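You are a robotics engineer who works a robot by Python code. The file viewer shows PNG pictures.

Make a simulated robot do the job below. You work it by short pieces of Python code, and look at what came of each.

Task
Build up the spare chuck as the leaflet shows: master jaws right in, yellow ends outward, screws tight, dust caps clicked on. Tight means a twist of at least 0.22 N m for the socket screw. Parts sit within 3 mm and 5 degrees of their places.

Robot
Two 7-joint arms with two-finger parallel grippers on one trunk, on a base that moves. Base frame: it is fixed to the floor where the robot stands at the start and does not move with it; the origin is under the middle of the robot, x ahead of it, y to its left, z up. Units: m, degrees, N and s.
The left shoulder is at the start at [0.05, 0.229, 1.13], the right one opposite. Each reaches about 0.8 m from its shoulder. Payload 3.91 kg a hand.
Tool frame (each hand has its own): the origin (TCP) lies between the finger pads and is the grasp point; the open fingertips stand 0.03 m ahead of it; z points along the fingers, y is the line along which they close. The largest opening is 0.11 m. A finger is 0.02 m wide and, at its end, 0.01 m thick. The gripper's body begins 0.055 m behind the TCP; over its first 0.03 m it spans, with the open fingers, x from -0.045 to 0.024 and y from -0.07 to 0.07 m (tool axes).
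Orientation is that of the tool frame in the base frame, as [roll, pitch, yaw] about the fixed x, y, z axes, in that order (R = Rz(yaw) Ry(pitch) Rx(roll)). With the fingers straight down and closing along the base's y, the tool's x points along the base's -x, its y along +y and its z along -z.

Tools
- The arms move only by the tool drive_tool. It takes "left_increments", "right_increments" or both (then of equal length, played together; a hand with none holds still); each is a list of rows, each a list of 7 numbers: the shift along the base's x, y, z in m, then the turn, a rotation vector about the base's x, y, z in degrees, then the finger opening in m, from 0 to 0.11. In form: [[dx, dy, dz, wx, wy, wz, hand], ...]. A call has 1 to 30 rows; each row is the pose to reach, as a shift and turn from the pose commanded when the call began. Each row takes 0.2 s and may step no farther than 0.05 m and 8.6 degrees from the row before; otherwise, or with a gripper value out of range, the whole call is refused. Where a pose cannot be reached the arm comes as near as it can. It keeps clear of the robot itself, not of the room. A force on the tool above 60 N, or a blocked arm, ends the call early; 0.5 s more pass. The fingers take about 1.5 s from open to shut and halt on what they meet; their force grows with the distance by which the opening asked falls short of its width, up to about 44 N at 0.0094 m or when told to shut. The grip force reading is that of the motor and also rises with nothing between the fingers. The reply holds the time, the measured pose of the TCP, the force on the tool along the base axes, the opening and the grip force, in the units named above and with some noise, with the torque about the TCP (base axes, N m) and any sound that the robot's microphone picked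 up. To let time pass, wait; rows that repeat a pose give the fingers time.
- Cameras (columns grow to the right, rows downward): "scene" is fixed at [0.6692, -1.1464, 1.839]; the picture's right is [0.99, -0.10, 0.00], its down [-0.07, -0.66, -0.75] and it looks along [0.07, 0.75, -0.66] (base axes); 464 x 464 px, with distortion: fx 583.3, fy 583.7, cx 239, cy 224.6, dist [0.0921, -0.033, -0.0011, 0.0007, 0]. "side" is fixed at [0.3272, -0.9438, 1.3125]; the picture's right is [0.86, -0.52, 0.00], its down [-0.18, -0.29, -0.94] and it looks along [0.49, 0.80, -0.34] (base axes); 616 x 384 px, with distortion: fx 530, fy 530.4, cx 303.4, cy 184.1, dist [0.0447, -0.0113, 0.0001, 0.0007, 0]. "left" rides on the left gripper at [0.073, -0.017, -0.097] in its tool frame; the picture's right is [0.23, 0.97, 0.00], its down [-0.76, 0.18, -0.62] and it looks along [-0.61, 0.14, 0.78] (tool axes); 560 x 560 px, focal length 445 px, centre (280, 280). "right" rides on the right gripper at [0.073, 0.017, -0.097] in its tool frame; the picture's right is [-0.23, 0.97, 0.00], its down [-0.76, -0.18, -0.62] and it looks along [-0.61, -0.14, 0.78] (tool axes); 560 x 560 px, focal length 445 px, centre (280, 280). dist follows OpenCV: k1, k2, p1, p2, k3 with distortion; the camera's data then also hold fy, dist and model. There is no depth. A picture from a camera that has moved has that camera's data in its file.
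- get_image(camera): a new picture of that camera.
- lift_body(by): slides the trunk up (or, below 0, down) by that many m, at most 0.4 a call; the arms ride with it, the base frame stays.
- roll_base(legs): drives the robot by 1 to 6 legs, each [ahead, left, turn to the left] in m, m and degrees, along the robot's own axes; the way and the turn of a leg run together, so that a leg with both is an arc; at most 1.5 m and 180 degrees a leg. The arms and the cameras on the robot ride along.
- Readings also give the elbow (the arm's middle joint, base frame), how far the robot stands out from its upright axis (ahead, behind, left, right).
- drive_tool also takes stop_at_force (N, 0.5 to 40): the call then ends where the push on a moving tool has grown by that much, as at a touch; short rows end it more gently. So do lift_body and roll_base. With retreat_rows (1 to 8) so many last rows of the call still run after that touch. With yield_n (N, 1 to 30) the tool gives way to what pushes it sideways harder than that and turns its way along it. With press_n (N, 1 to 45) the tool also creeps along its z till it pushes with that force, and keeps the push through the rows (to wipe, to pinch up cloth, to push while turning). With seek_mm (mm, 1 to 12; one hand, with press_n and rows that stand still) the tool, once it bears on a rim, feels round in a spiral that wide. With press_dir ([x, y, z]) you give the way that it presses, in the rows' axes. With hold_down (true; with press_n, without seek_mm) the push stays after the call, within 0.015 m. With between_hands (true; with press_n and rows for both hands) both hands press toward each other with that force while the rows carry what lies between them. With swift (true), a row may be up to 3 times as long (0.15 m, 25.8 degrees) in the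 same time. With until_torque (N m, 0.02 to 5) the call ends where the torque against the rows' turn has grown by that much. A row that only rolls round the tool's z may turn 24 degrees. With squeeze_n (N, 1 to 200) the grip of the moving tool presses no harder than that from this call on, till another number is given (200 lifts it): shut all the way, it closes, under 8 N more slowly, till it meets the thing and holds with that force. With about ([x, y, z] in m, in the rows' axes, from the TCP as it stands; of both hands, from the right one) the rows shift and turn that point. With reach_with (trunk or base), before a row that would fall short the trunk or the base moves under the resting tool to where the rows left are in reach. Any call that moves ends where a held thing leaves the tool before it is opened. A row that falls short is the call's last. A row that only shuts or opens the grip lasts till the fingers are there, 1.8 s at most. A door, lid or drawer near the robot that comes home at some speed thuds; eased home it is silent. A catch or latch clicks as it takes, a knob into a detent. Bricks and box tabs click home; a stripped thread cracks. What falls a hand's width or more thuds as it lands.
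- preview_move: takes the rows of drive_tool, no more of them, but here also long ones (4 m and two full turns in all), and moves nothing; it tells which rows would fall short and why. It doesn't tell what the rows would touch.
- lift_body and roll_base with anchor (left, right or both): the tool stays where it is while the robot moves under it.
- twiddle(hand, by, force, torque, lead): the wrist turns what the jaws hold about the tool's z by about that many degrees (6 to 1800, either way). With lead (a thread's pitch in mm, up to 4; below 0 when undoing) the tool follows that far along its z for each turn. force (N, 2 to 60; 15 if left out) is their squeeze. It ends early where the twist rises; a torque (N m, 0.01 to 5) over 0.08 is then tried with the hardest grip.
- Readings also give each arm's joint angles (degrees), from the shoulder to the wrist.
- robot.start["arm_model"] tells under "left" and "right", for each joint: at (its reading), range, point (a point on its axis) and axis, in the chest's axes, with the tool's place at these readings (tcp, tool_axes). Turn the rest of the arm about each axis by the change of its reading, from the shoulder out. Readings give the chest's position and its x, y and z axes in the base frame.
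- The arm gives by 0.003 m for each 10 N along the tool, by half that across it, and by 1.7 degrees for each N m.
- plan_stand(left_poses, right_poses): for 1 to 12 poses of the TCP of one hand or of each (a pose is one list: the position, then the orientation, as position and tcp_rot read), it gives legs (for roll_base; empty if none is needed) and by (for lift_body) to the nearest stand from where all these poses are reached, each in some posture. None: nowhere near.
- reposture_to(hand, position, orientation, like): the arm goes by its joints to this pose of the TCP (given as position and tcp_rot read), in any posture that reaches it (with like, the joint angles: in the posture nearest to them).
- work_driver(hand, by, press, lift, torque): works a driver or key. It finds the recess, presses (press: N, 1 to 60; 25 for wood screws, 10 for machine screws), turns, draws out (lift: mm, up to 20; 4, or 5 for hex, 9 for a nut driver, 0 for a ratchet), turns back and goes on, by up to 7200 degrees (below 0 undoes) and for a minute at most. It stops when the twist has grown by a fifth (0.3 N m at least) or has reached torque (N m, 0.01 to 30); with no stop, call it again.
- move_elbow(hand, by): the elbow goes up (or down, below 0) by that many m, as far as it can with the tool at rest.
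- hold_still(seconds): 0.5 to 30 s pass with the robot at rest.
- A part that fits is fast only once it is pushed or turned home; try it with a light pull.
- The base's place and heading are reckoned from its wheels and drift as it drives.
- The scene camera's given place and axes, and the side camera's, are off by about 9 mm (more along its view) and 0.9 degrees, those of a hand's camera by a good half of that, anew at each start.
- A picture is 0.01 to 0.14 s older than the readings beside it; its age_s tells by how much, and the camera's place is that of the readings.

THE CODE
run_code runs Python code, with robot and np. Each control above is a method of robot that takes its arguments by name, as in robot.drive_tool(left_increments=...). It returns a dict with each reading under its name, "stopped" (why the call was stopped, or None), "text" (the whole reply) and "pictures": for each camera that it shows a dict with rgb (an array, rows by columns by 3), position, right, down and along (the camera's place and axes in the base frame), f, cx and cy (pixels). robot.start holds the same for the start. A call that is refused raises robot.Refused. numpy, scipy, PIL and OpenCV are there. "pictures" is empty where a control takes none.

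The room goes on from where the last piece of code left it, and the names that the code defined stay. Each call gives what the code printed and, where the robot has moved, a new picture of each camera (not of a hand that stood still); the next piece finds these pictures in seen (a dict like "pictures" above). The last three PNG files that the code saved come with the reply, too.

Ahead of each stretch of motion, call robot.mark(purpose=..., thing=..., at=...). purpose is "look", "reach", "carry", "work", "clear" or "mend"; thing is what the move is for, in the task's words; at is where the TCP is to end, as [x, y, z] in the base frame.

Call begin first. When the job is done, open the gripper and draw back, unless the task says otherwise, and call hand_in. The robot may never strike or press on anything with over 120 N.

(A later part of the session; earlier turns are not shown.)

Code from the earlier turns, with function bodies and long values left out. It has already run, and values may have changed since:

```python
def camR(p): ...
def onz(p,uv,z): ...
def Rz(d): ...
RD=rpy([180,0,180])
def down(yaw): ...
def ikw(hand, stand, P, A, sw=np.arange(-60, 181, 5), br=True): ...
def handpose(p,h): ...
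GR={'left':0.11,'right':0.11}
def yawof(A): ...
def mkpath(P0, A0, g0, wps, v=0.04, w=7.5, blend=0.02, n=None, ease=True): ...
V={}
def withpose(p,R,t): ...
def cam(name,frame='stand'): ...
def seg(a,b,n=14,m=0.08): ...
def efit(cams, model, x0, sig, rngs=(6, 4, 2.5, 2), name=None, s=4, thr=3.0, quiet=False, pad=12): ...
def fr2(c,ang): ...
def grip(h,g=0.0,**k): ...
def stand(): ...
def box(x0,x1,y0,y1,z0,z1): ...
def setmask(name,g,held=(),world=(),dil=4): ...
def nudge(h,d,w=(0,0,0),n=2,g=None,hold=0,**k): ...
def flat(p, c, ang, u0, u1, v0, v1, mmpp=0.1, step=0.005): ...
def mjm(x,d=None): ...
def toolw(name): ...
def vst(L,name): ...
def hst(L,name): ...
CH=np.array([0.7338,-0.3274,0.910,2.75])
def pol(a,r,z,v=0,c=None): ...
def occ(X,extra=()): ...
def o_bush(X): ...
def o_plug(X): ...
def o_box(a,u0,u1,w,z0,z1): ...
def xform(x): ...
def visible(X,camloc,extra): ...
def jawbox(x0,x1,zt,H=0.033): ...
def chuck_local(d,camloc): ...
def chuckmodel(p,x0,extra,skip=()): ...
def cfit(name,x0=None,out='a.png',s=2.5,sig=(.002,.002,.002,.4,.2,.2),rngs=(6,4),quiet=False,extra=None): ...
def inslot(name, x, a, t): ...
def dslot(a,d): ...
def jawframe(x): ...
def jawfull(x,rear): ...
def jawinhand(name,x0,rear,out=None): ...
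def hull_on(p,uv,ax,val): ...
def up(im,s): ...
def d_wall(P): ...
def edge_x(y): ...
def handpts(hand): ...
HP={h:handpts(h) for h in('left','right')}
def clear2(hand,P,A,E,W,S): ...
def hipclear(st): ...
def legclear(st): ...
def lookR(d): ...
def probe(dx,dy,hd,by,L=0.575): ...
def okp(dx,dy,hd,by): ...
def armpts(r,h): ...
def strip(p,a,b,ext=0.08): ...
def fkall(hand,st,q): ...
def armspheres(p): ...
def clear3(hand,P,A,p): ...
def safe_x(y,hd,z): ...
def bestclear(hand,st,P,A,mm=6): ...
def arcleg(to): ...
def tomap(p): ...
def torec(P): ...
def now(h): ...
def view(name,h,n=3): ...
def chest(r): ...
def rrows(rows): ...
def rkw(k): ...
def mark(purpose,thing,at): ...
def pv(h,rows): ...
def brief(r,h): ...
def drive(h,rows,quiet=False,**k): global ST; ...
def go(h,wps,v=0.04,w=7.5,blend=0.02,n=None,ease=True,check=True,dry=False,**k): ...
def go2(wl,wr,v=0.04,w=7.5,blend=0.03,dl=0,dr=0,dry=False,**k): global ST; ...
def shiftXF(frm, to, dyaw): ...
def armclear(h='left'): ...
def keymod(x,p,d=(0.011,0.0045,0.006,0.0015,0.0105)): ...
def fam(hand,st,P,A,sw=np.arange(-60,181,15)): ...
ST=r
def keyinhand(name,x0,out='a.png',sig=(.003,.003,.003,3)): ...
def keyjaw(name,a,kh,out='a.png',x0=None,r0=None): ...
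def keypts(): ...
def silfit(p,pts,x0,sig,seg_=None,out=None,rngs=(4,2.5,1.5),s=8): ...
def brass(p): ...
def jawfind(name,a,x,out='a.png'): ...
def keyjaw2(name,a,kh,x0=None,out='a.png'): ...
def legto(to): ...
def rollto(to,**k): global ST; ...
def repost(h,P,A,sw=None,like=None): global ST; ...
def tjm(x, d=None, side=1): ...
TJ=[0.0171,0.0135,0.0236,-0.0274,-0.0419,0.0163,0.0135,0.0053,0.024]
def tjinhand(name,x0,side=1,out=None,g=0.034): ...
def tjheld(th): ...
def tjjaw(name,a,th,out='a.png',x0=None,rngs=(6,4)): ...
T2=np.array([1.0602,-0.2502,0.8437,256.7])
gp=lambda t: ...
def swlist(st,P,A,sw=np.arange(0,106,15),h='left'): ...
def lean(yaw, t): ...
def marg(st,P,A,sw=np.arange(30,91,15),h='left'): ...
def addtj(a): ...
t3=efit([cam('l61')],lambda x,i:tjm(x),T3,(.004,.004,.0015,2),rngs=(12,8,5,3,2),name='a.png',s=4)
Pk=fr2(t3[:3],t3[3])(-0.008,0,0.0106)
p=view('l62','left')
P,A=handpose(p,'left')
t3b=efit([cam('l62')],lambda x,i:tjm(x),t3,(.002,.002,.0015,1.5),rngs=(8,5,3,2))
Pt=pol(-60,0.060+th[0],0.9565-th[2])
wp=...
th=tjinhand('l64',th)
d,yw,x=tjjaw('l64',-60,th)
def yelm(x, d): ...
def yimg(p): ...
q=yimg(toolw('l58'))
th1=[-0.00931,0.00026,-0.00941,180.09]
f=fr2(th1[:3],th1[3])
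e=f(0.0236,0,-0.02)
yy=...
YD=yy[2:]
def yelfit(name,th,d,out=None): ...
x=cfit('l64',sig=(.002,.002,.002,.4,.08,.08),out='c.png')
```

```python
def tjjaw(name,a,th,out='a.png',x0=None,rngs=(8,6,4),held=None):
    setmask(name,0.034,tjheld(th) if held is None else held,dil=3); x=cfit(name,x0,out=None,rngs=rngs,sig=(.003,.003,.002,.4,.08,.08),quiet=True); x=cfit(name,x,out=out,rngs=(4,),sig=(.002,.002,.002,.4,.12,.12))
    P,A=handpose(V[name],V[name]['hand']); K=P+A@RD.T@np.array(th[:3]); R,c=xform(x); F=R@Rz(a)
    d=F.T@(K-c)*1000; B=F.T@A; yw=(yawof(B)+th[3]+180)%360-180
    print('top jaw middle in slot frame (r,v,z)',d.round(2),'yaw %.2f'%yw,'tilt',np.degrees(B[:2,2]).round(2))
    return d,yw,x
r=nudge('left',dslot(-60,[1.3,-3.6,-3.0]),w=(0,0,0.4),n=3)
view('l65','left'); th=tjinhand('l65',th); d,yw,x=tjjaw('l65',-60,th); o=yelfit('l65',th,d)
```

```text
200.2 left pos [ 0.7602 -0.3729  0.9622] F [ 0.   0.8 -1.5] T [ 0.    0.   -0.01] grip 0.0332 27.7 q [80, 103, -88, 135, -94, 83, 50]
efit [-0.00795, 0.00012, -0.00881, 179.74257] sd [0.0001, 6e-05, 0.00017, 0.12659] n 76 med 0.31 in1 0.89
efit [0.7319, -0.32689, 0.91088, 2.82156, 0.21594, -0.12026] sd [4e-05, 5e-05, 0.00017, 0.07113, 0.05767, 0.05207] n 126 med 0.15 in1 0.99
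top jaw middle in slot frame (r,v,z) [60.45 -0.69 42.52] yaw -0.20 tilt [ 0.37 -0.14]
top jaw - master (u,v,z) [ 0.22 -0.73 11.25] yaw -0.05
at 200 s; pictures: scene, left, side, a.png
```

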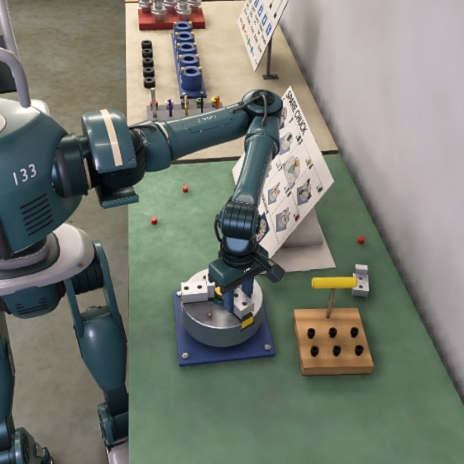

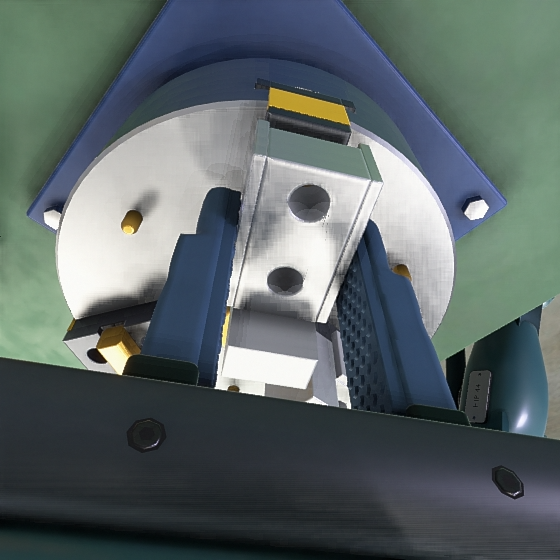

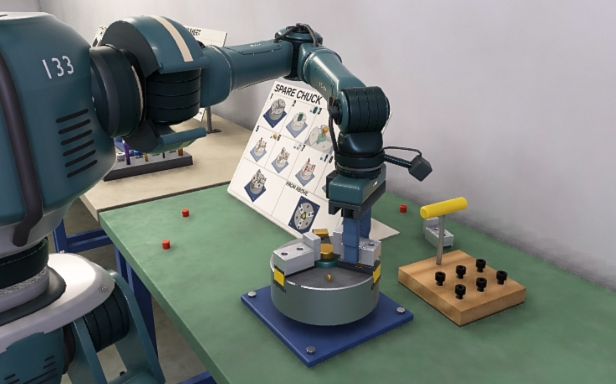

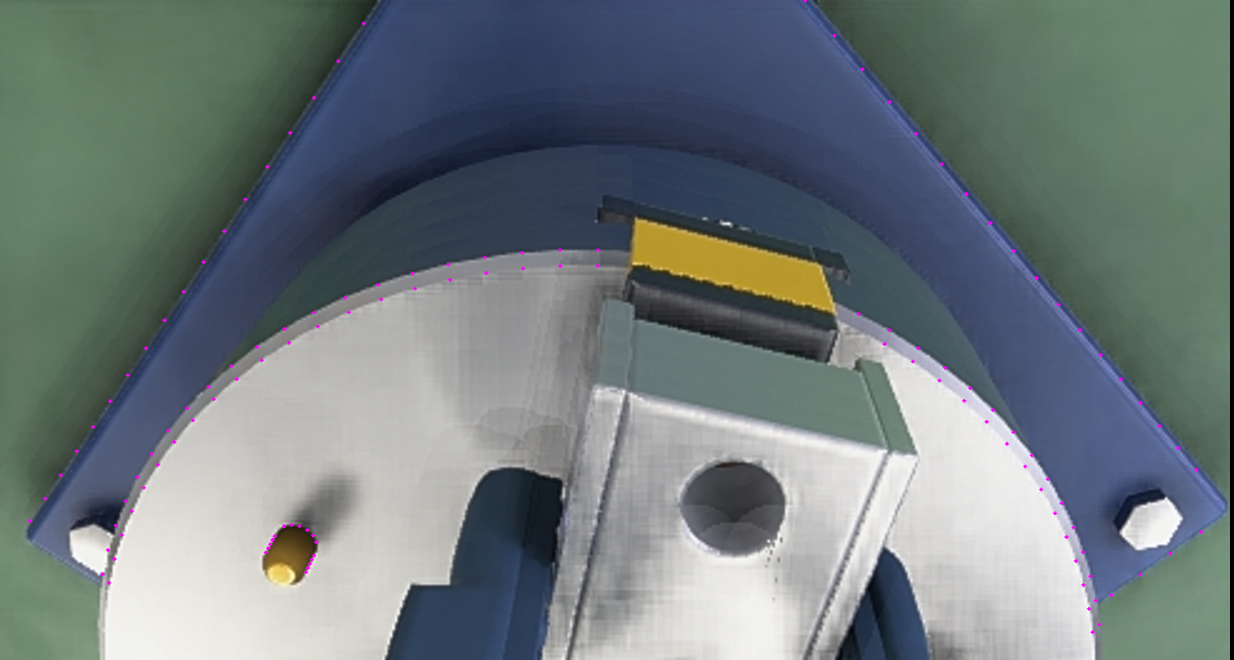

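```python
g=GR['left']
rows=[list(dslot(-60,[-0.7*min(1,k/2.5),0.7*min(1,k/2.5),-k]))+[0,0,0.15*min(1,k/3),g] for k in(1.2,2.5,4.5,6.5,8.5,10.5,12,13.5,14.5)]
r=drive('left',rows,stop_at_force=6)
view('l66','left'); th=tjinhand('l66',th); d,yw,x=tjjaw('l66',-60,th); o=yelfit('l66',th,d)
```

```text
STOP: stopped in row 8 (left hand): the force on the tool changed by as much as was asked; the commanded pose now li
202.2 left pos [ 0.7592 -0.3711  0.9543] F [ 2.3 -1.4 -0.2] T [-0.05 -0.06 -0.05] grip 0.0332 28.0 q [79, 103, -89, 135, -96, 81, 51]
efit [-0.00797, 0.00011, -0.00878, 179.76776] sd [0.00011, 6e-05, 0.00017, 0.12719] n 75 med 0.35 in1 0.87
efit [0.73352, -0.32735, 0.91025, 2.81899, 0.26264, -0.2267] sd [4e-05, 5e-05, 0.00016, 0.06934, 0.05919, 0.04845] n 126 med 0.15 in1 0.98
top jaw middle in slot frame (r,v,z) [59.58 -0.81 36.19] yaw -0.17 tilt [0.7  0.07]
top jaw - master (u,v,z) [-0.49 -0.75  5.02] yaw 0.01
at 202 s; pictures: scene, left, side, a.png
```

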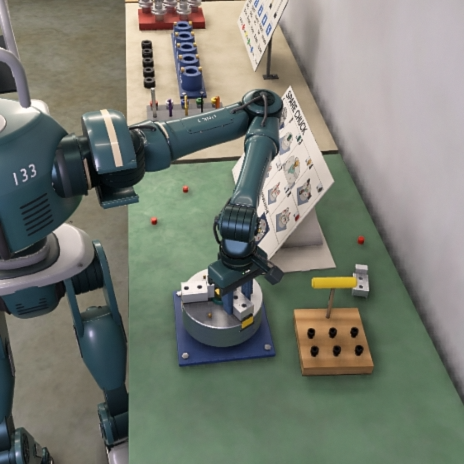

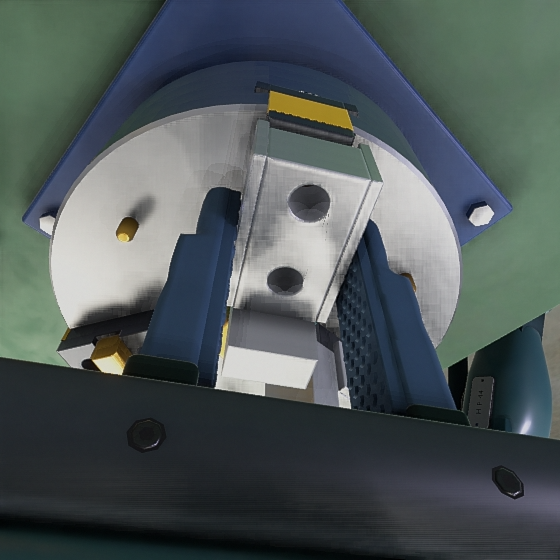

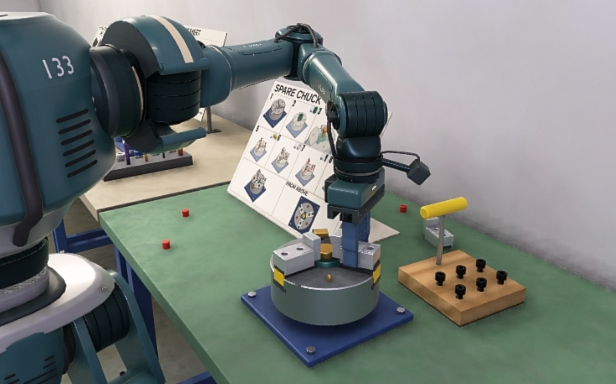

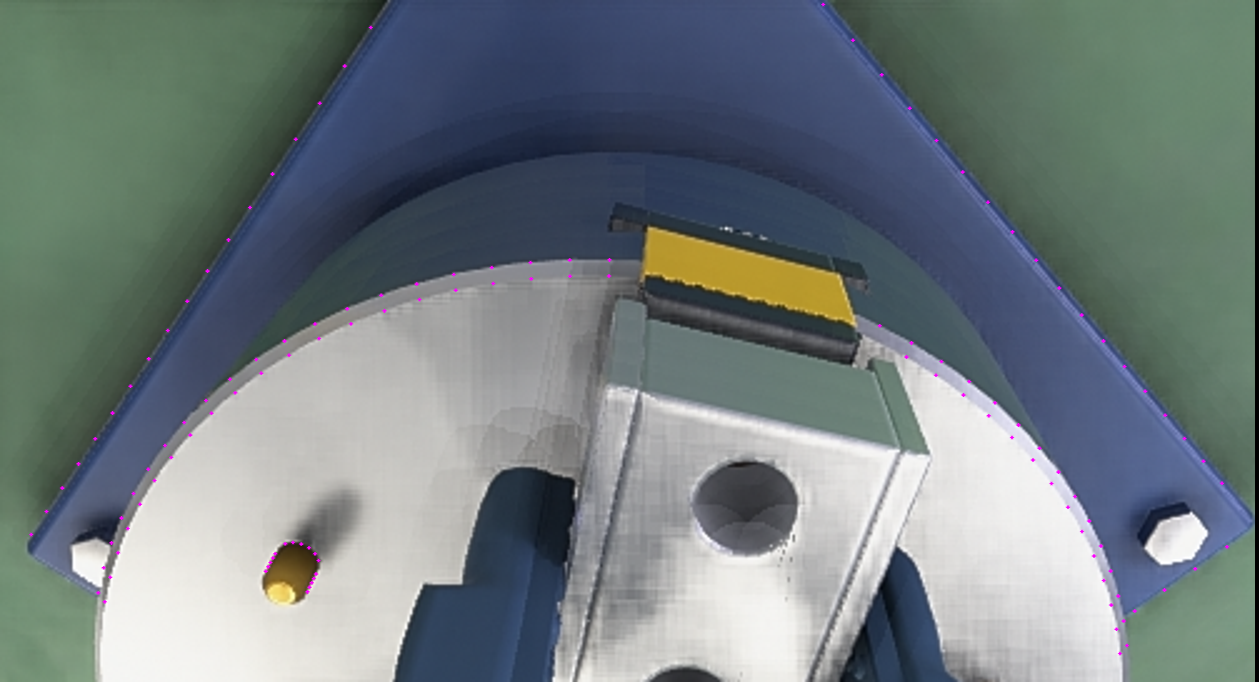

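```python
rows=[list(dslot(-60,q))+[0,0,0,g] for q in([0.2,0.6,0.3],[0.3,1.2,0.3],[0.3,1.3,0],[0.3,1.3,-1.5],[0.3,1.3,-3],[0.3,1.3,-4.5],[0.3,1.3,-6],[0.3,1.3,-7.5])]
r=drive('left',rows,stop_at_force=7)
view('l67','left'); th=tjinhand('l67',th); d,yw,x=tjjaw('l67',-60,th); o=yelfit('l67',th,d)
```

```text
STOP: stopped in row 8 (left hand): the force on the tool changed by as much as was asked; the commanded pose now li
204.6 left pos [ 0.7617 -0.3715  0.9518] F [ 1.3 -0.9 -0.2] T [ 0.01  0.01 -0.01] grip 0.0332 27.2 q [78, 103, -89, 134, -96, 81, 51]
efit [-0.00796, 6e-05, -0.0088, 179.95732] sd [0.00011, 7e-05, 0.00019, 0.15453] n 79 med 0.52 in1 0.78
efit [0.7336, -0.32758, 0.91059, 2.8882, 0.35878, -0.05176] sd [4e-05, 5e-05, 0.00016, 0.07451, 0.05902, 0.05578] n 126 med 0.20 in1 0.99
top jaw middle in slot frame (r,v,z) [60.56  0.23 31.85] yaw 0.29 tilt [ 0.26 -0.  ]
top jaw - master (u,v,z) [0.26 0.55 0.64] yaw 0.30
at 205 s; pictures: scene, left, side, a.png
```

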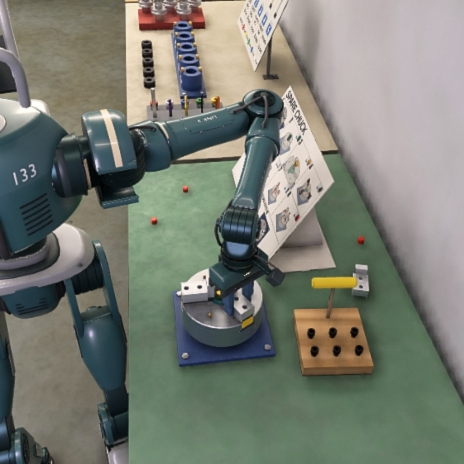

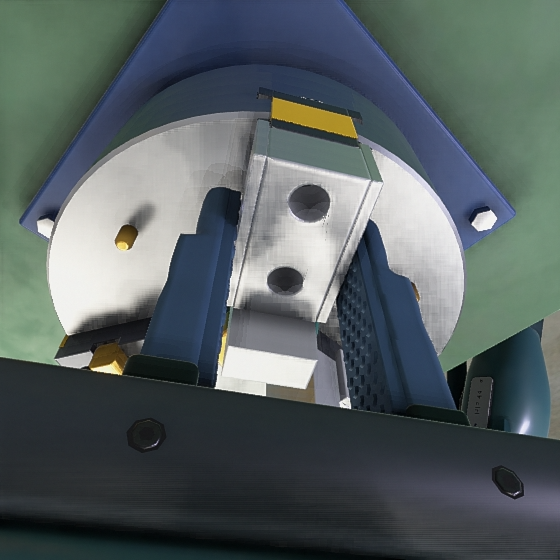

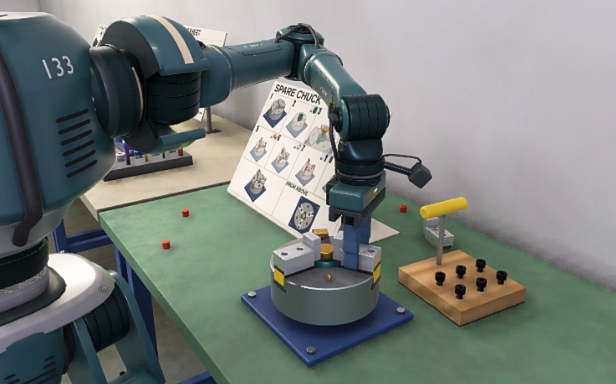

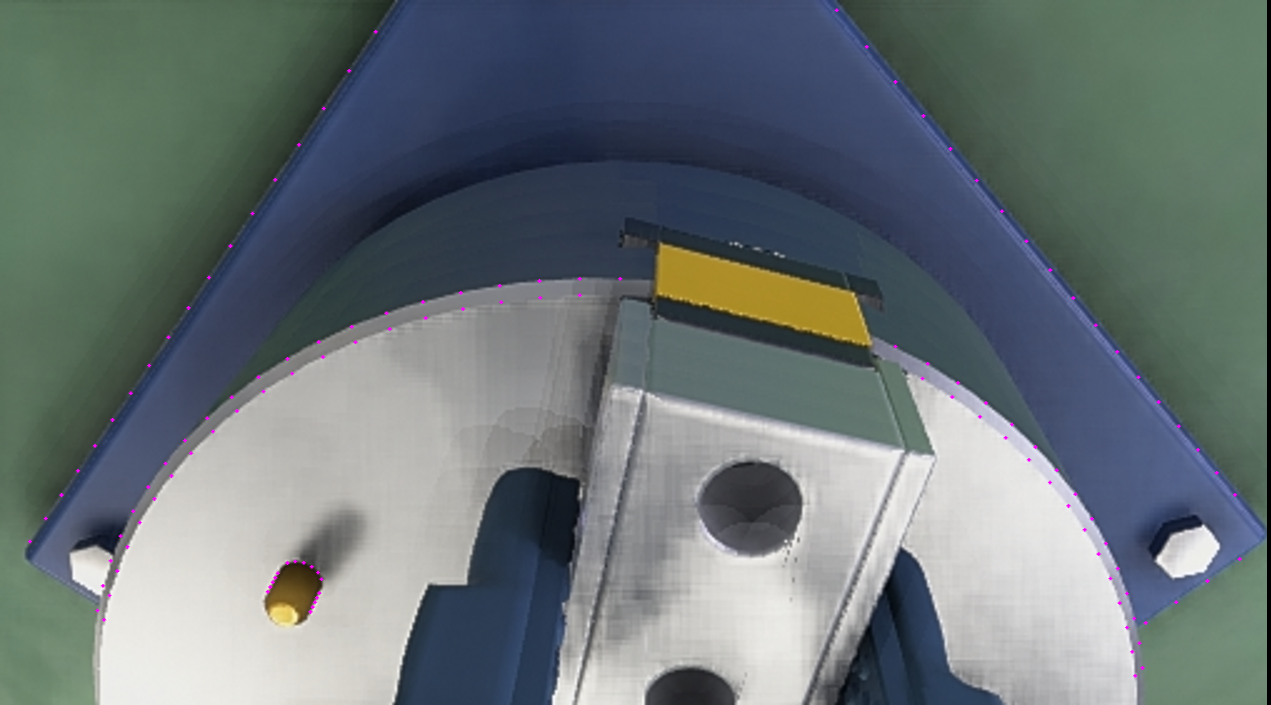

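```python
mark('work','master jaw',pol(-60,0.0515,0.951))
rows=[list(dslot(-60,[-k,0,0]))+[0,0,0,g] for k in(0.7,1.4,2.0)]
r=drive('left',rows,stop_at_force=5)
view('l68','left'); th=tjinhand('l68',th); d,yw,x=tjjaw('l68',-60,th,out=None); o=yelfit('l68',th,d)
mark('clear','top jaw',pol(-60,0.052,1.01))
r=grip('left',0.048)
p=view('l69','left'); setmask('l69',0.048,tjheld(th),dil=3); x=cfit('l69',x,out=None,sig=(.002,.002,.002,.4,.12,.12))
setmask('l69',0.048,dil=0)
tt=efit([cam('l69')],lambda x,i:tjm(x),np.r_[pol(-60,0.0598,x[2]+0.0315,c=x),x[3]-60],(.002,.002,.0015,1.5),rngs=(5,3,2),name='a.png',s=3)
print('t3',(Rz(x[3]-60).T@(tt[:3]-x[:3])*1000).round(2),tt[3]-x[3])
```

```text
STOP: stopped in row 3 (left hand): the force on the tool changed by as much as was asked; the commanded pose now li
206.0 left pos [ 0.7616 -0.3714  0.9519] F [ 1.4 -1.  -0.9] T [0.   0.01 0.01] grip 0.0332 27.5 q [78, 103, -89, 135, -96, 80, 51]
efit [-0.00794, 9e-05, -0.00882, 179.95407] sd [0.00011, 7e-05, 0.00018, 0.15485] n 79 med 0.50 in1 0.80
efit [0.73357, -0.32756, 0.91057, 2.90354, 0.35724, -0.05424] sd [4e-05, 5e-05, 0.00016, 0.07264, 0.05794, 0.05471] n 124 med 0.18 in1 0.98
top jaw middle in slot frame (r,v,z) [60.46  0.19 31.87] yaw 0.28 tilt [ 0.31 -0.02]
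top jaw - master (u,v,z) [0.19 0.46 0.66] yaw 0.26
206.8 left pos [ 0.7608 -0.3707  0.9512] F [-0.4 -1.  -0.1] T [ 0.02 -0.    0.02] grip 0.0483 0.1 q [78, 103, -89, 135, -96, 80, 51]
efit [0.73182, -0.32798, 0.91035, 2.96054, 0.304, 0.03843] sd [4e-05, 5e-05, 0.00016, 0.07149, 0.0574, 0.05489] n 125 med 0.19 in1 0.99
efit [0.7647, -0.37885, 0.94156, -56.88055] sd [9e-05, 8e-05, 0.00017, 0.12747] n 95 med 0.60 in1 0.67
t3 [60.57 -0.08 31.21] -59.8410886778047
at 207 s; pictures: scene, left, side, a.png
```

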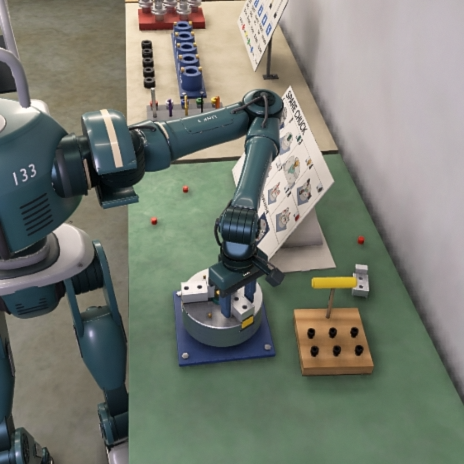

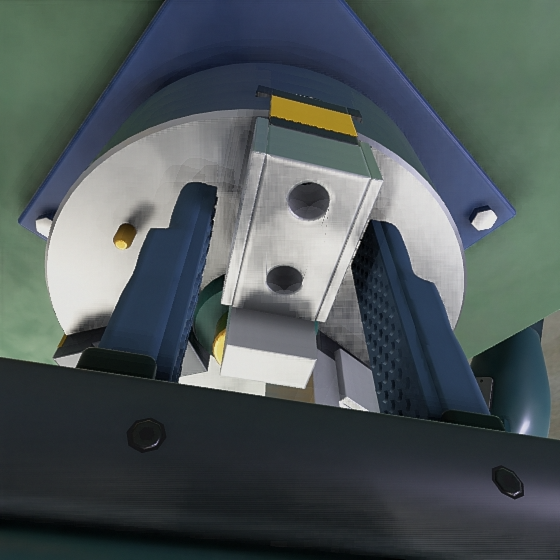

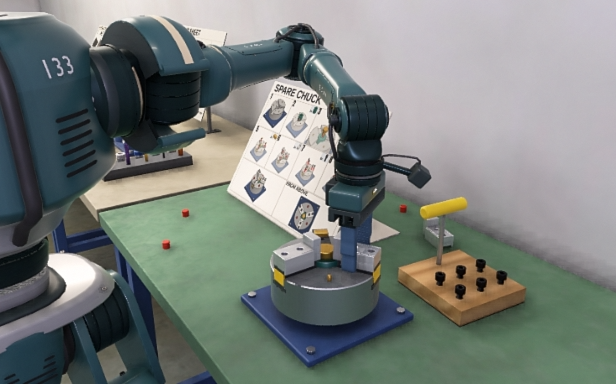

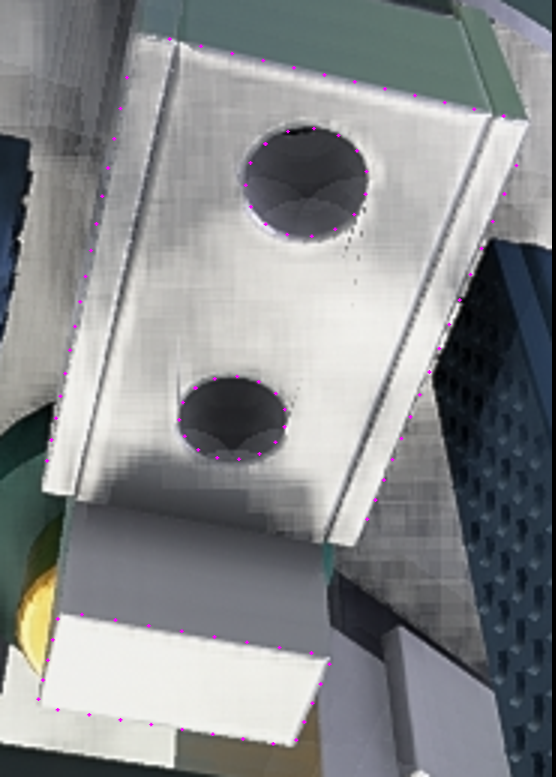

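```python
addtj(-60)
def d_tkey(X):
    a=np.array([0.9625,-0.3468,0.9536]); u=Rz(-2.4)@[1,0,0]; t=np.clip((X-a)@u,-0.045,0.045); d1=np.linalg.norm(X-a-t[:,None]*u,axis=1)-0.011
    z=np.clip(X[:,2],0.84,0.95); d2=np.linalg.norm(X-np.c_[np.full(len(X),a[0]),np.full(len(X),a[1]),z],axis=1)-0.005
    return np.minimum(d1,d2)
def swivel(h='left'):
    st=stand(); P,A,p=fkall(h,st,ST[h+'_joint angles']); o=ikw(h,st,P,A,np.arange(-60,181,2),br=False); return min(o,key=lambda k:np.linalg.norm(k[2]-p[3]))[0]
def pathclear(wp,sw,blend=0.03,h='left',P0=None,A0=None):
    if P0 is None: P0,A0=now(h)
    st=stand()
    for P,A,g in mkpath(P0,A0,GR[h],wp,blend=blend):
        o=[k for k in ikw(h,st,P,A,[sw],br=False) if k[1][5]>0]; Xh=P+HP[h][0]@A.T; tk=(d_tkey(Xh)-HP[h][1]).min()
        if o:
            Pq,Aq,p=fkall(h,st,o[-1][1]); Xa,ra=armspheres(p); print(P.round(3),clear3(h,Pq,Aq,p).round(3),'tkey %.3f %.3f'%(tk,(d_tkey(Xa)-ra).min()),o[-1][1].round(0).astype(int).tolist())
        else: print(P.round(3),'no ik','tkey %.3f'%tk)
print('swivel',swivel())
LN=25; A2=lean(78,LN); G2=T2[:3]+Rz(258)@[-0.008,0,-0.011]-A2[:,2]*0.021; print(G2)
H2=G2+[0.003,-0.012,0.075]
wp=[(pol(-60,0.054,1.02),down(121),0.05),([0.92,-0.335,1.045],lean(100,10),0.05),([1.045,-0.285,1.02],lean(80,24),0.05),(H2,A2,0.05),(G2,A2,0.048)]
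pathclear(wp,80); print(); pathclear(wp[-2:],45,P0=wp[2][0],A0=wp[2][1])
```

```text
swivel 82
[ 1.06   -0.2511  0.8517]
[ 0.76  -0.372  0.96 ] [0.139 0.185 0.333] tkey 0.105 0.208 [63, 104, -74, 135, -93, 78, 51]
[ 0.762 -0.372  0.989] [0.152 0.193 0.333] tkey 0.110 0.230 [56, 106, -61, 135, -87, 81, 48]
[ 0.773 -0.37   1.019] [0.167 0.195 0.323] tkey 0.104 0.249 [51, 108, -52, 132, -81, 83, 42]
[ 0.808 -0.362  1.027] [0.171 0.176 0.293] tkey 0.075 0.240 [52, 110, -53, 126, -79, 86, 30]
[ 0.845 -0.353  1.033] [0.171 0.158 0.26 ] tkey 0.050 0.233 [52, 110, -53, 118, -78, 90, 17]
[ 0.883 -0.344  1.039] [0.165 0.143 0.227] tkey 0.041 0.231 [50, 109, -52, 110, -78, 93, 5]
[ 0.92  -0.334  1.043] [0.156 0.127 0.191] tkey 0.047 0.232 [47, 108, -49, 102, -80, 96, -6]
[ 0.955 -0.321  1.038] [0.143 0.113 0.159] tkey 0.045 0.224 [44, 105, -48, 95, -84, 99, -17]
[ 0.991 -0.307  1.031] [0.129 0.106 0.123] tkey 0.051 0.214 [41, 103, -47, 87, -89, 101, -29]
[ 1.026 -0.293  1.023] [0.114 0.094 0.088] tkey 0.062 0.202 [36, 100, -42, 79, -95, 102, -40]
[ 1.048 -0.281  1.002] [0.095 0.092 0.066] tkey 0.067 0.178 [38, 97, -47, 74, -100, 100, -46]
[ 1.056 -0.272  0.965] [0.07  0.095 0.058] tkey 0.054 0.142 [66, 95, -77, 72, -103, 97, -48]
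[ 1.062 -0.264  0.928] [0.046 0.101 0.052] tkey 0.041 0.107 [115, 94, -129, 70, -106, 93, -49]
[ 1.062 -0.257  0.89 ] [0.028 0.107 0.052] tkey 0.026 0.071 [-34, 83, 19, 67, -109, 90, -49]
[ 1.06  -0.253  0.861] [0.019 0.112 0.053] tkey 0.018 0.044 [-23, 81, 6, 66, -111, 87, -49]
[ 1.06  -0.251  0.852] [0.017 0.114 0.053] tkey 0.016 0.036 [-20, 80, 3, 65, -111, 86, -49]

[ 1.047 -0.283  1.012] [0.155 0.093 0.068] tkey 0.068 0.188 [-9, 115, -29, 74, -71, 80, -48]
[ 1.051 -0.277  0.987] [0.136 0.093 0.063] tkey 0.064 0.163 [-11, 113, -28, 73, -73, 78, -48]
[ 1.058 -0.269  0.954] [0.111 0.096 0.056] tkey 0.048 0.131 [-15, 109, -27, 71, -76, 75, -49]
[ 1.062 -0.262  0.92 ] [0.088 0.102 0.052] tkey 0.037 0.099 [-21, 105, -23, 69, -78, 72, -49]
[ 1.061 -0.257  0.886] [0.067 0.108 0.052] tkey 0.025 0.067 [-29, 102, -16, 67, -80, 70, -48]
[ 1.06  -0.252  0.86 ] [0.055 0.112 0.053] tkey 0.018 0.044 [-41, 99, -6, 65, -82, 68, -47]
[ 1.06  -0.251  0.852] [0.051 0.114 0.053] tkey 0.016 0.036 [-46, 99, -1, 65, -82, 67, -47]
at 207 s; pictures: none, as the robot has not moved
```

```python
LN=20; A2=lean(78,LN); G2=T2[:3]+Rz(258)@[-0.008,0,-0.011]-A2[:,2]*0.021
H2=G2+[0.003,-0.014,0.08]
wp=[(pol(-60,0.054,1.02),down(121),0.05),([0.92,-0.335,1.045],lean(100,8),0.05),([1.05,-0.285,1.025],lean(80,19),0.05),(H2,A2,0.05)]
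mark('reach','top jaw',G2)
r=go('left',wp,blend=0.03); armclear(); print('swivel',swivel())
p=view('l70','left'); P,A=handpose(p,'left'); setmask('l70',0.05,dil=1)
t2=efit([cam('l70')],lambda x,i:tjm(x),T2,(.004,.004,.001,2),rngs=(12,8,5,3,2),name='a.png',s=4)
```

```text
210.1 left pos [ 1.0635 -0.2628  0.9311] F [ 0.5 -0.  -0.3] T [ 0.01 -0.02 -0.01] grip 0.0504 0.0 q [65, 96, -82, 70, -97, 87, -51]
  cam-tcp [ 1.0623 -0.2638  0.933 ] yaw 77.64 z-axis [ 0.0692  0.331  -0.9411]
clear arm/hand/wall [0.0522 0.0944 0.0495]
swivel 74
efit [1.05787, -0.25017, 0.84371, 257.03067] sd [4e-05, 0.00019, 0.00024, 0.13196] n 102 med 0.17 in1 1.00
at 210 s; pictures: scene, left, side, a.png
```

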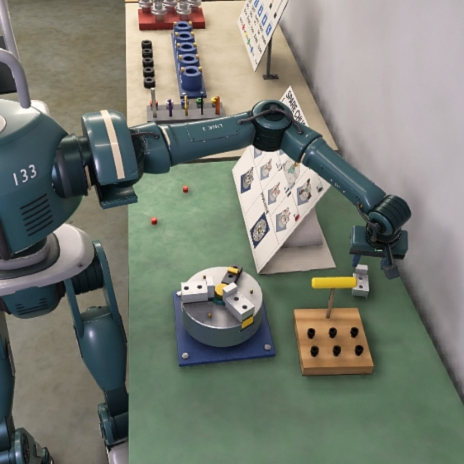

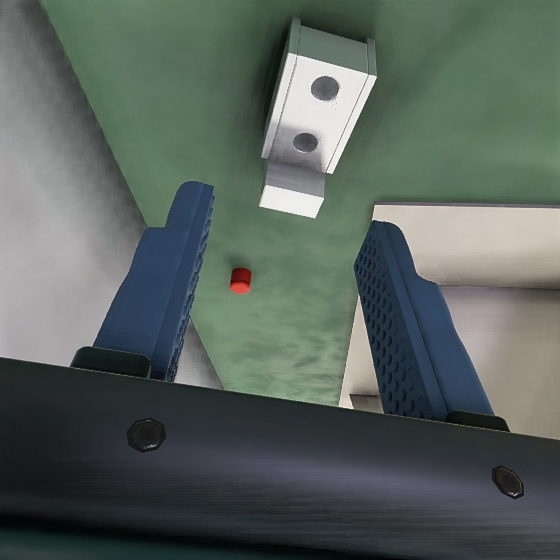

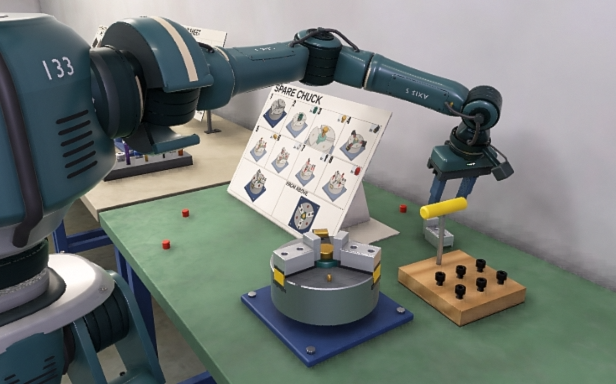

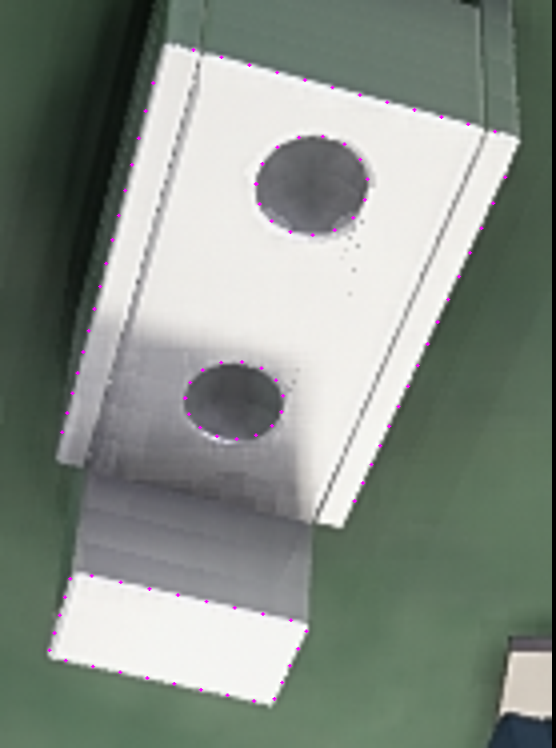

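```python
print('c3',onz(cam('l70'),(241,281),0.8255))
r=robot.move_elbow(hand='left',by=0.06); ST=r; brief(r,'left'); print('swivel',swivel()); armclear()
A2=lean(t2[3]-180,LN); G2=t2[:3]+Rz(t2[3])@[-0.009,0,-0.0075]-A2[:,2]*0.021; print(G2)
r=go('left',[(G2+[0,0,0.03],A2,0.048)],v=0.025); armclear(); print('swivel',swivel())
```

```text
c3 [ 1.1021 -0.0883  0.8255]
212.4 left pos [ 1.0636 -0.2629  0.9311] F [-0.4  0.8  0.2] T [-0.01  0.03 -0.04] grip 0.0504 0.1 q [-5, 105, -33, 70, -78, 73, -52]
swivel 50
clear arm/hand/wall [0.0827 0.0945 0.048 ]
[ 1.0583 -0.2484  0.8559]
213.7 left pos [ 1.0594 -0.2475  0.8855] F [-0.5 -0.4 -0.3] T [-0.01  0.01 -0.03] grip 0.0483 0.0 q [-6, 101, -37, 70, -79, 67, -50]
  cam-tcp [ 1.0606 -0.2471  0.8856] yaw 77.24 z-axis [ 0.0819  0.3325 -0.9395]
clear arm/hand/wall [0.05   0.0933 0.0511]
swivel 48
at 214 s; pictures: scene, left, side
```

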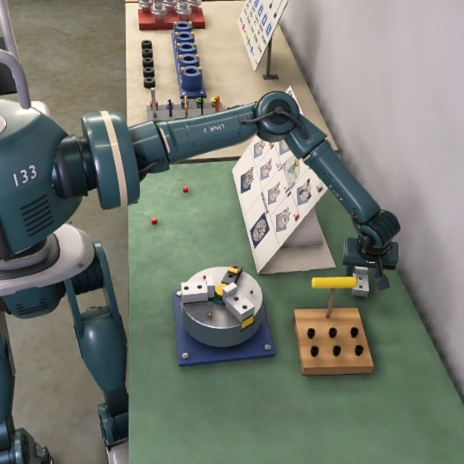

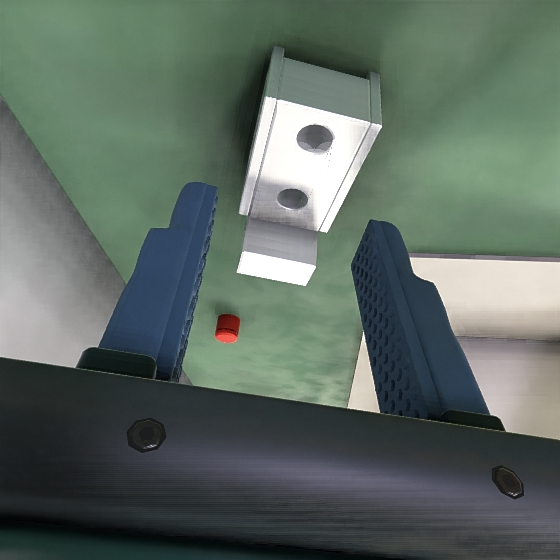

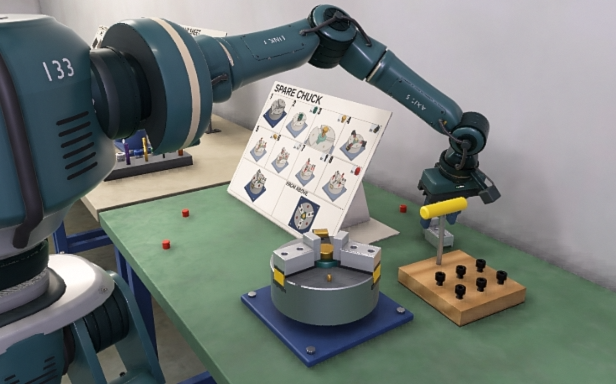

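```python
p=view('l71','left'); P,A=handpose(p,'left'); setmask('l71',0.048,dil=1)
t2b=efit([cam('l71')],lambda x,i:tjm(x),t2,(.002,.002,.001,1.5),rngs=(8,5,3,2))
G2=t2b[:3]+Rz(t2b[3])@[-0.009,0,-0.0078]-A2[:,2]*0.021
r=go('left',[(G2,lean(t2b[3]-180,LN),0.048)],v=0.015,stop_at_force=8); armclear()
p=view('l72','left'); P,A=handpose(p,'left'); setmask('l72',0.048,dil=1)
t2c=efit([cam('l72')],lambda x,i:tjm(x),t2b,(.002,.002,.001,1.5),rngs=(8,5,3,2))
print('in tool',(A.T@(t2c[:3]-P)*1000).round(2),t2c[3]-180-yawof(A),A[2,1])
```

```text
efit [1.05959, -0.24947, 0.84363, 256.92393] sd [4e-05, 0.00016, 0.00017, 0.1157] n 102 med 0.29 in1 0.97
215.4 left pos [ 1.0578 -0.2478  0.8564] F [ 0.4 -0.5 -1.3] T [0.02 0.01 0.  ] grip 0.0483 0.1 q [-7, 96, -34, 68, -84, 67, -50]
  cam-tcp [ 1.0568 -0.2469  0.8551] yaw 77.04 z-axis [ 0.0721  0.3322 -0.9404]
clear arm/hand/wall [0.0314 0.1031 0.0537]
efit [1.05826, -0.25018, 0.84405, 257.16836] sd [4e-05, 0.00015, 0.00011, 0.11224] n 100 med 0.20 in1 0.80
in tool [ 6.4  -2.22  9.38] 0.1275474277254034 0.003970585413174619
at 215 s; pictures: scene, left, side
```

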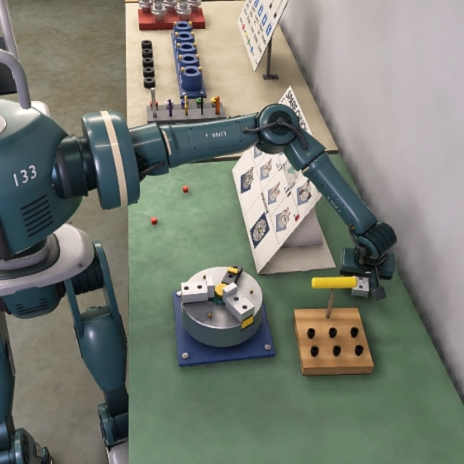

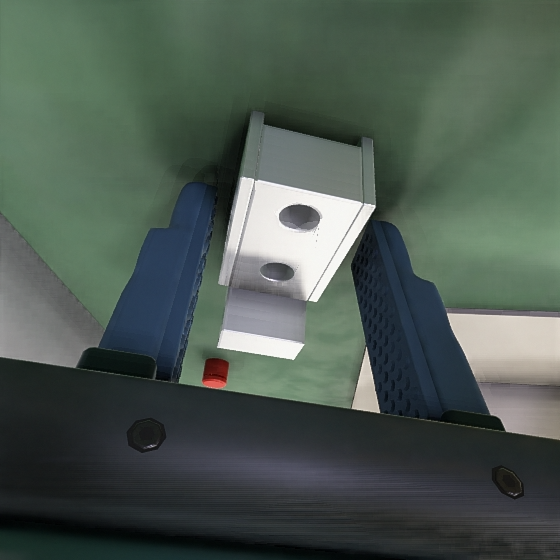

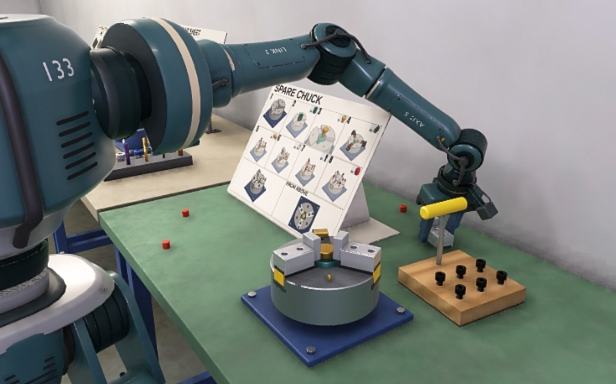

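```python
r=grip('left',0.0,squeeze_n=32)
AL=lean(0,LN)
def toolw(name):
    c=cam(name,'tool'); q=withpose(c,AL@camR(c),AL@np.array(c['position']))
    if 'mask' in V[name]: q['mask']=V[name]['mask']
    return q
def tjheld(th):
    f=fr2(th[:3],th[3]); W,w,uo,ui,us,hs,hh,r,H=TJ
    B=[box(ui,uo,-W,W,-H,0),box(us,ui,-w,w,-0.02,hs)]
    return [np.array([f(*q) for q in b])@AL for b in B]
def tjjaw(name,a,th,out='a.png',x0=None,rngs=(8,6,4),held=None):
    setmask(name,0.034,tjheld(th) if held is None else held,dil=3); x=cfit(name,x0,out=None,rngs=rngs,sig=(.003,.003,.002,.4,.08,.08),quiet=True); x=cfit(name,x,out=out,rngs=(4,),sig=(.002,.002,.002,.4,.12,.12))
    P,A=handpose(V[name],V[name]['hand']); K=P+A@AL.T@np.array(th[:3]); R,c=xform(x); F=R@Rz(a)
    d=F.T@(K-c)*1000; B=F.T@A@AL.T@RD; yw=(yawof(B)+th[3]+180)%360-180
    print('top jaw middle in slot frame (r,v,z)',d.round(2),'yaw %.2f'%yw,'tilt',np.degrees(B[:2,2]).round(2))
    return d,yw,x
view('l73','left'); th=tjinhand('l73',np.r_[AL@[0.0064,0,0.0094],180],out='a.png')
Pt=pol(60,0.060+th[0],0.9565-th[2]); mark('carry','top jaw',Pt-[0,0,0.015])
P,A=now('left')
wp=[(P+[0.002,-0.004,0.08],lean(77,LN),None),([1.05,-0.285,1.04],lean(82,LN),None),([0.93,-0.325,1.055],lean(120,LN),None),([0.83,-0.31,1.05],lean(160,LN),None)]
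pathclear(wp,45)
```

```text
216.6 left pos [ 1.0567 -0.248   0.8551] F [-0.1  0.5  0.4] T [-0.01  0.    0.01] grip 0.0334 29.1 q [-7, 96, -34, 68, -84, 68, -50]
efit [-0.00198, 0.0002, -0.01099, 180.00858] sd [0.00018, 8e-05, 0.00013, 0.14618] n 74 med 0.26 in1 0.84
[ 1.057 -0.248  0.865] [0.045 0.1   0.054] tkey 0.017 0.058 [-17, 100, -29, 69, -78, 64, -50]
[ 1.058 -0.25   0.893] [0.059 0.092 0.054] tkey 0.018 0.083 [-9, 103, -35, 71, -77, 66, -51]
[ 1.059 -0.253  0.931] [0.082 0.084 0.053] tkey 0.040 0.118 [-4, 107, -39, 73, -74, 69, -52]
[ 1.056 -0.262  0.967] [0.11  0.082 0.056] tkey 0.067 0.152 [-4, 111, -37, 74, -72, 73, -51]
[ 1.053 -0.273  1.003] [0.141 0.084 0.059] tkey 0.073 0.186 [-4, 115, -34, 74, -69, 77, -51]
[ 1.047 -0.284  1.034] [0.167 0.093 0.066] tkey 0.075 0.216 [-5, 118, -31, 73, -66, 80, -49]
[ 1.028 -0.292  1.043] [0.179 0.098 0.085] tkey 0.071 0.223 [-4, 120, -31, 76, -64, 82, -41]
[ 1.006 -0.3    1.046] [0.186 0.107 0.105] tkey 0.065 0.226 [-3, 121, -31, 80, -61, 84, -32]
[ 0.983 -0.307  1.048] [0.193 0.11  0.121] tkey 0.061 0.229 [-2, 122, -31, 83, -59, 84, -23]
[ 0.961 -0.315  1.051] [0.2   0.111 0.135] tkey 0.058 0.233 [-1, 124, -31, 87, -56, 85, -14]
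[ 0.939 -0.322  1.054] [0.206 0.11  0.145] tkey 0.058 0.236 [0, 125, -31, 90, -53, 85, -6]
[ 0.919 -0.323  1.054] [0.208 0.109 0.153] tkey 0.062 0.236 [2, 126, -33, 94, -51, 84, 2]
[ 0.901 -0.321  1.054] [0.206 0.107 0.161] tkey 0.068 0.234 [5, 127, -35, 97, -48, 82, 10]
[ 0.883 -0.318  1.053] [0.203 0.108 0.169] tkey 0.075 0.233 [8, 128, -38, 101, -46, 81, 17]
[ 0.866 -0.315  1.052] [0.2   0.112 0.179] tkey 0.083 0.232 [11, 130, -40, 105, -44, 79, 25]
[ 0.848 -0.313  1.051] [0.197 0.119 0.191] tkey 0.095 0.231 [14, 131, -43, 109, -42, 76, 32]
[ 0.834 -0.311  1.05 ] [0.196 0.124 0.201] tkey 0.105 0.231 [16, 132, -45, 112, -41, 74, 37]
[ 0.83 -0.31  1.05] [0.195 0.125 0.205] tkey 0.108 0.232 [17, 133, -45, 113, -41, 73, 39]
at 217 s; pictures: scene, left, side, a.png
```

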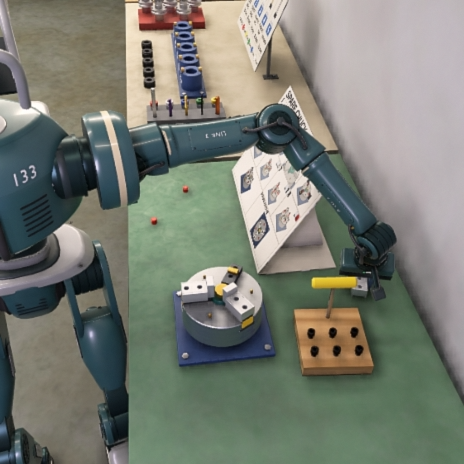

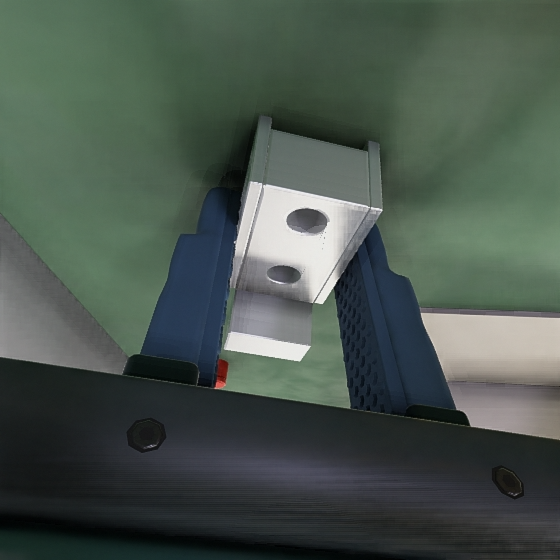

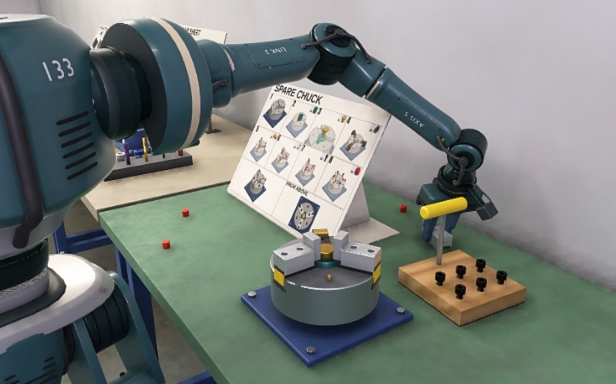

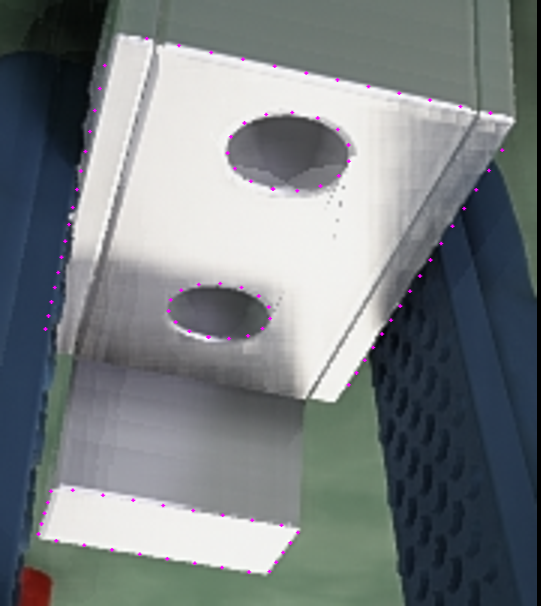

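```python
r=go('left',wp,blend=0.02); armclear(); print('swivel',swivel())
r=rollto((0.305,-0.085,-78),anchor='left'); armclear(); print('swivel',swivel())
view('l74','left'); th2=tjinhand('l74',th)
setmask('l74',0.034,tjheld(th),dil=3); x=cfit('l74',rngs=(14,10,6,4),sig=(.006,.006,.002,1.5,.1,.1),out='a.png'); print(x-np.r_[CH[:4],0,0])
```

```text
220.6 left pos [ 0.831  -0.3094  1.0502] F [ 0.5 -0.2  0.6] T [ 0.01 -0.01  0.01] grip 0.0334 29.3 q [13, 135, -46, 113, -38, 71, 35]
  cam-tcp [ 0.832  -0.3104  1.0486] yaw 159.88 z-axis [-0.3253  0.1165 -0.9384]
clear arm/hand/wall [0.1934 0.1235 0.2028]
swivel 40
leg [-0.131  0.025 -2.916]
224.0 left pos [ 0.8337 -0.3098  1.0484] F [-0.3 -0.2 -1.1] T [-0.02  0.    0.01] grip 0.0334 29.5 q [-9, 128, -20, 98, -35, 74, 45]
stand [  0.3056  -0.0863 -77.9126   1.1818]
clear arm/hand/wall [0.1907 0.1223 0.2024]
swivel 44
efit [-0.00079, 0.00031, -0.0115, 179.90928] sd [0.00018, 6e-05, 0.00013, 0.13157] n 78 med 0.22 in1 0.97
efit [0.73222, -0.32919, 0.91153, 3.08189, -0.06666, 0.11] sd [0.00016, 7e-05, 0.0002, 0.07488, 0.05836, 0.08188] n 149 med 0.13 in1 0.99
[-0.0016 -0.0018  0.0015  0.3319 -0.0667  0.11  ]
at 224 s; pictures: scene, right, left, side, a.png
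```

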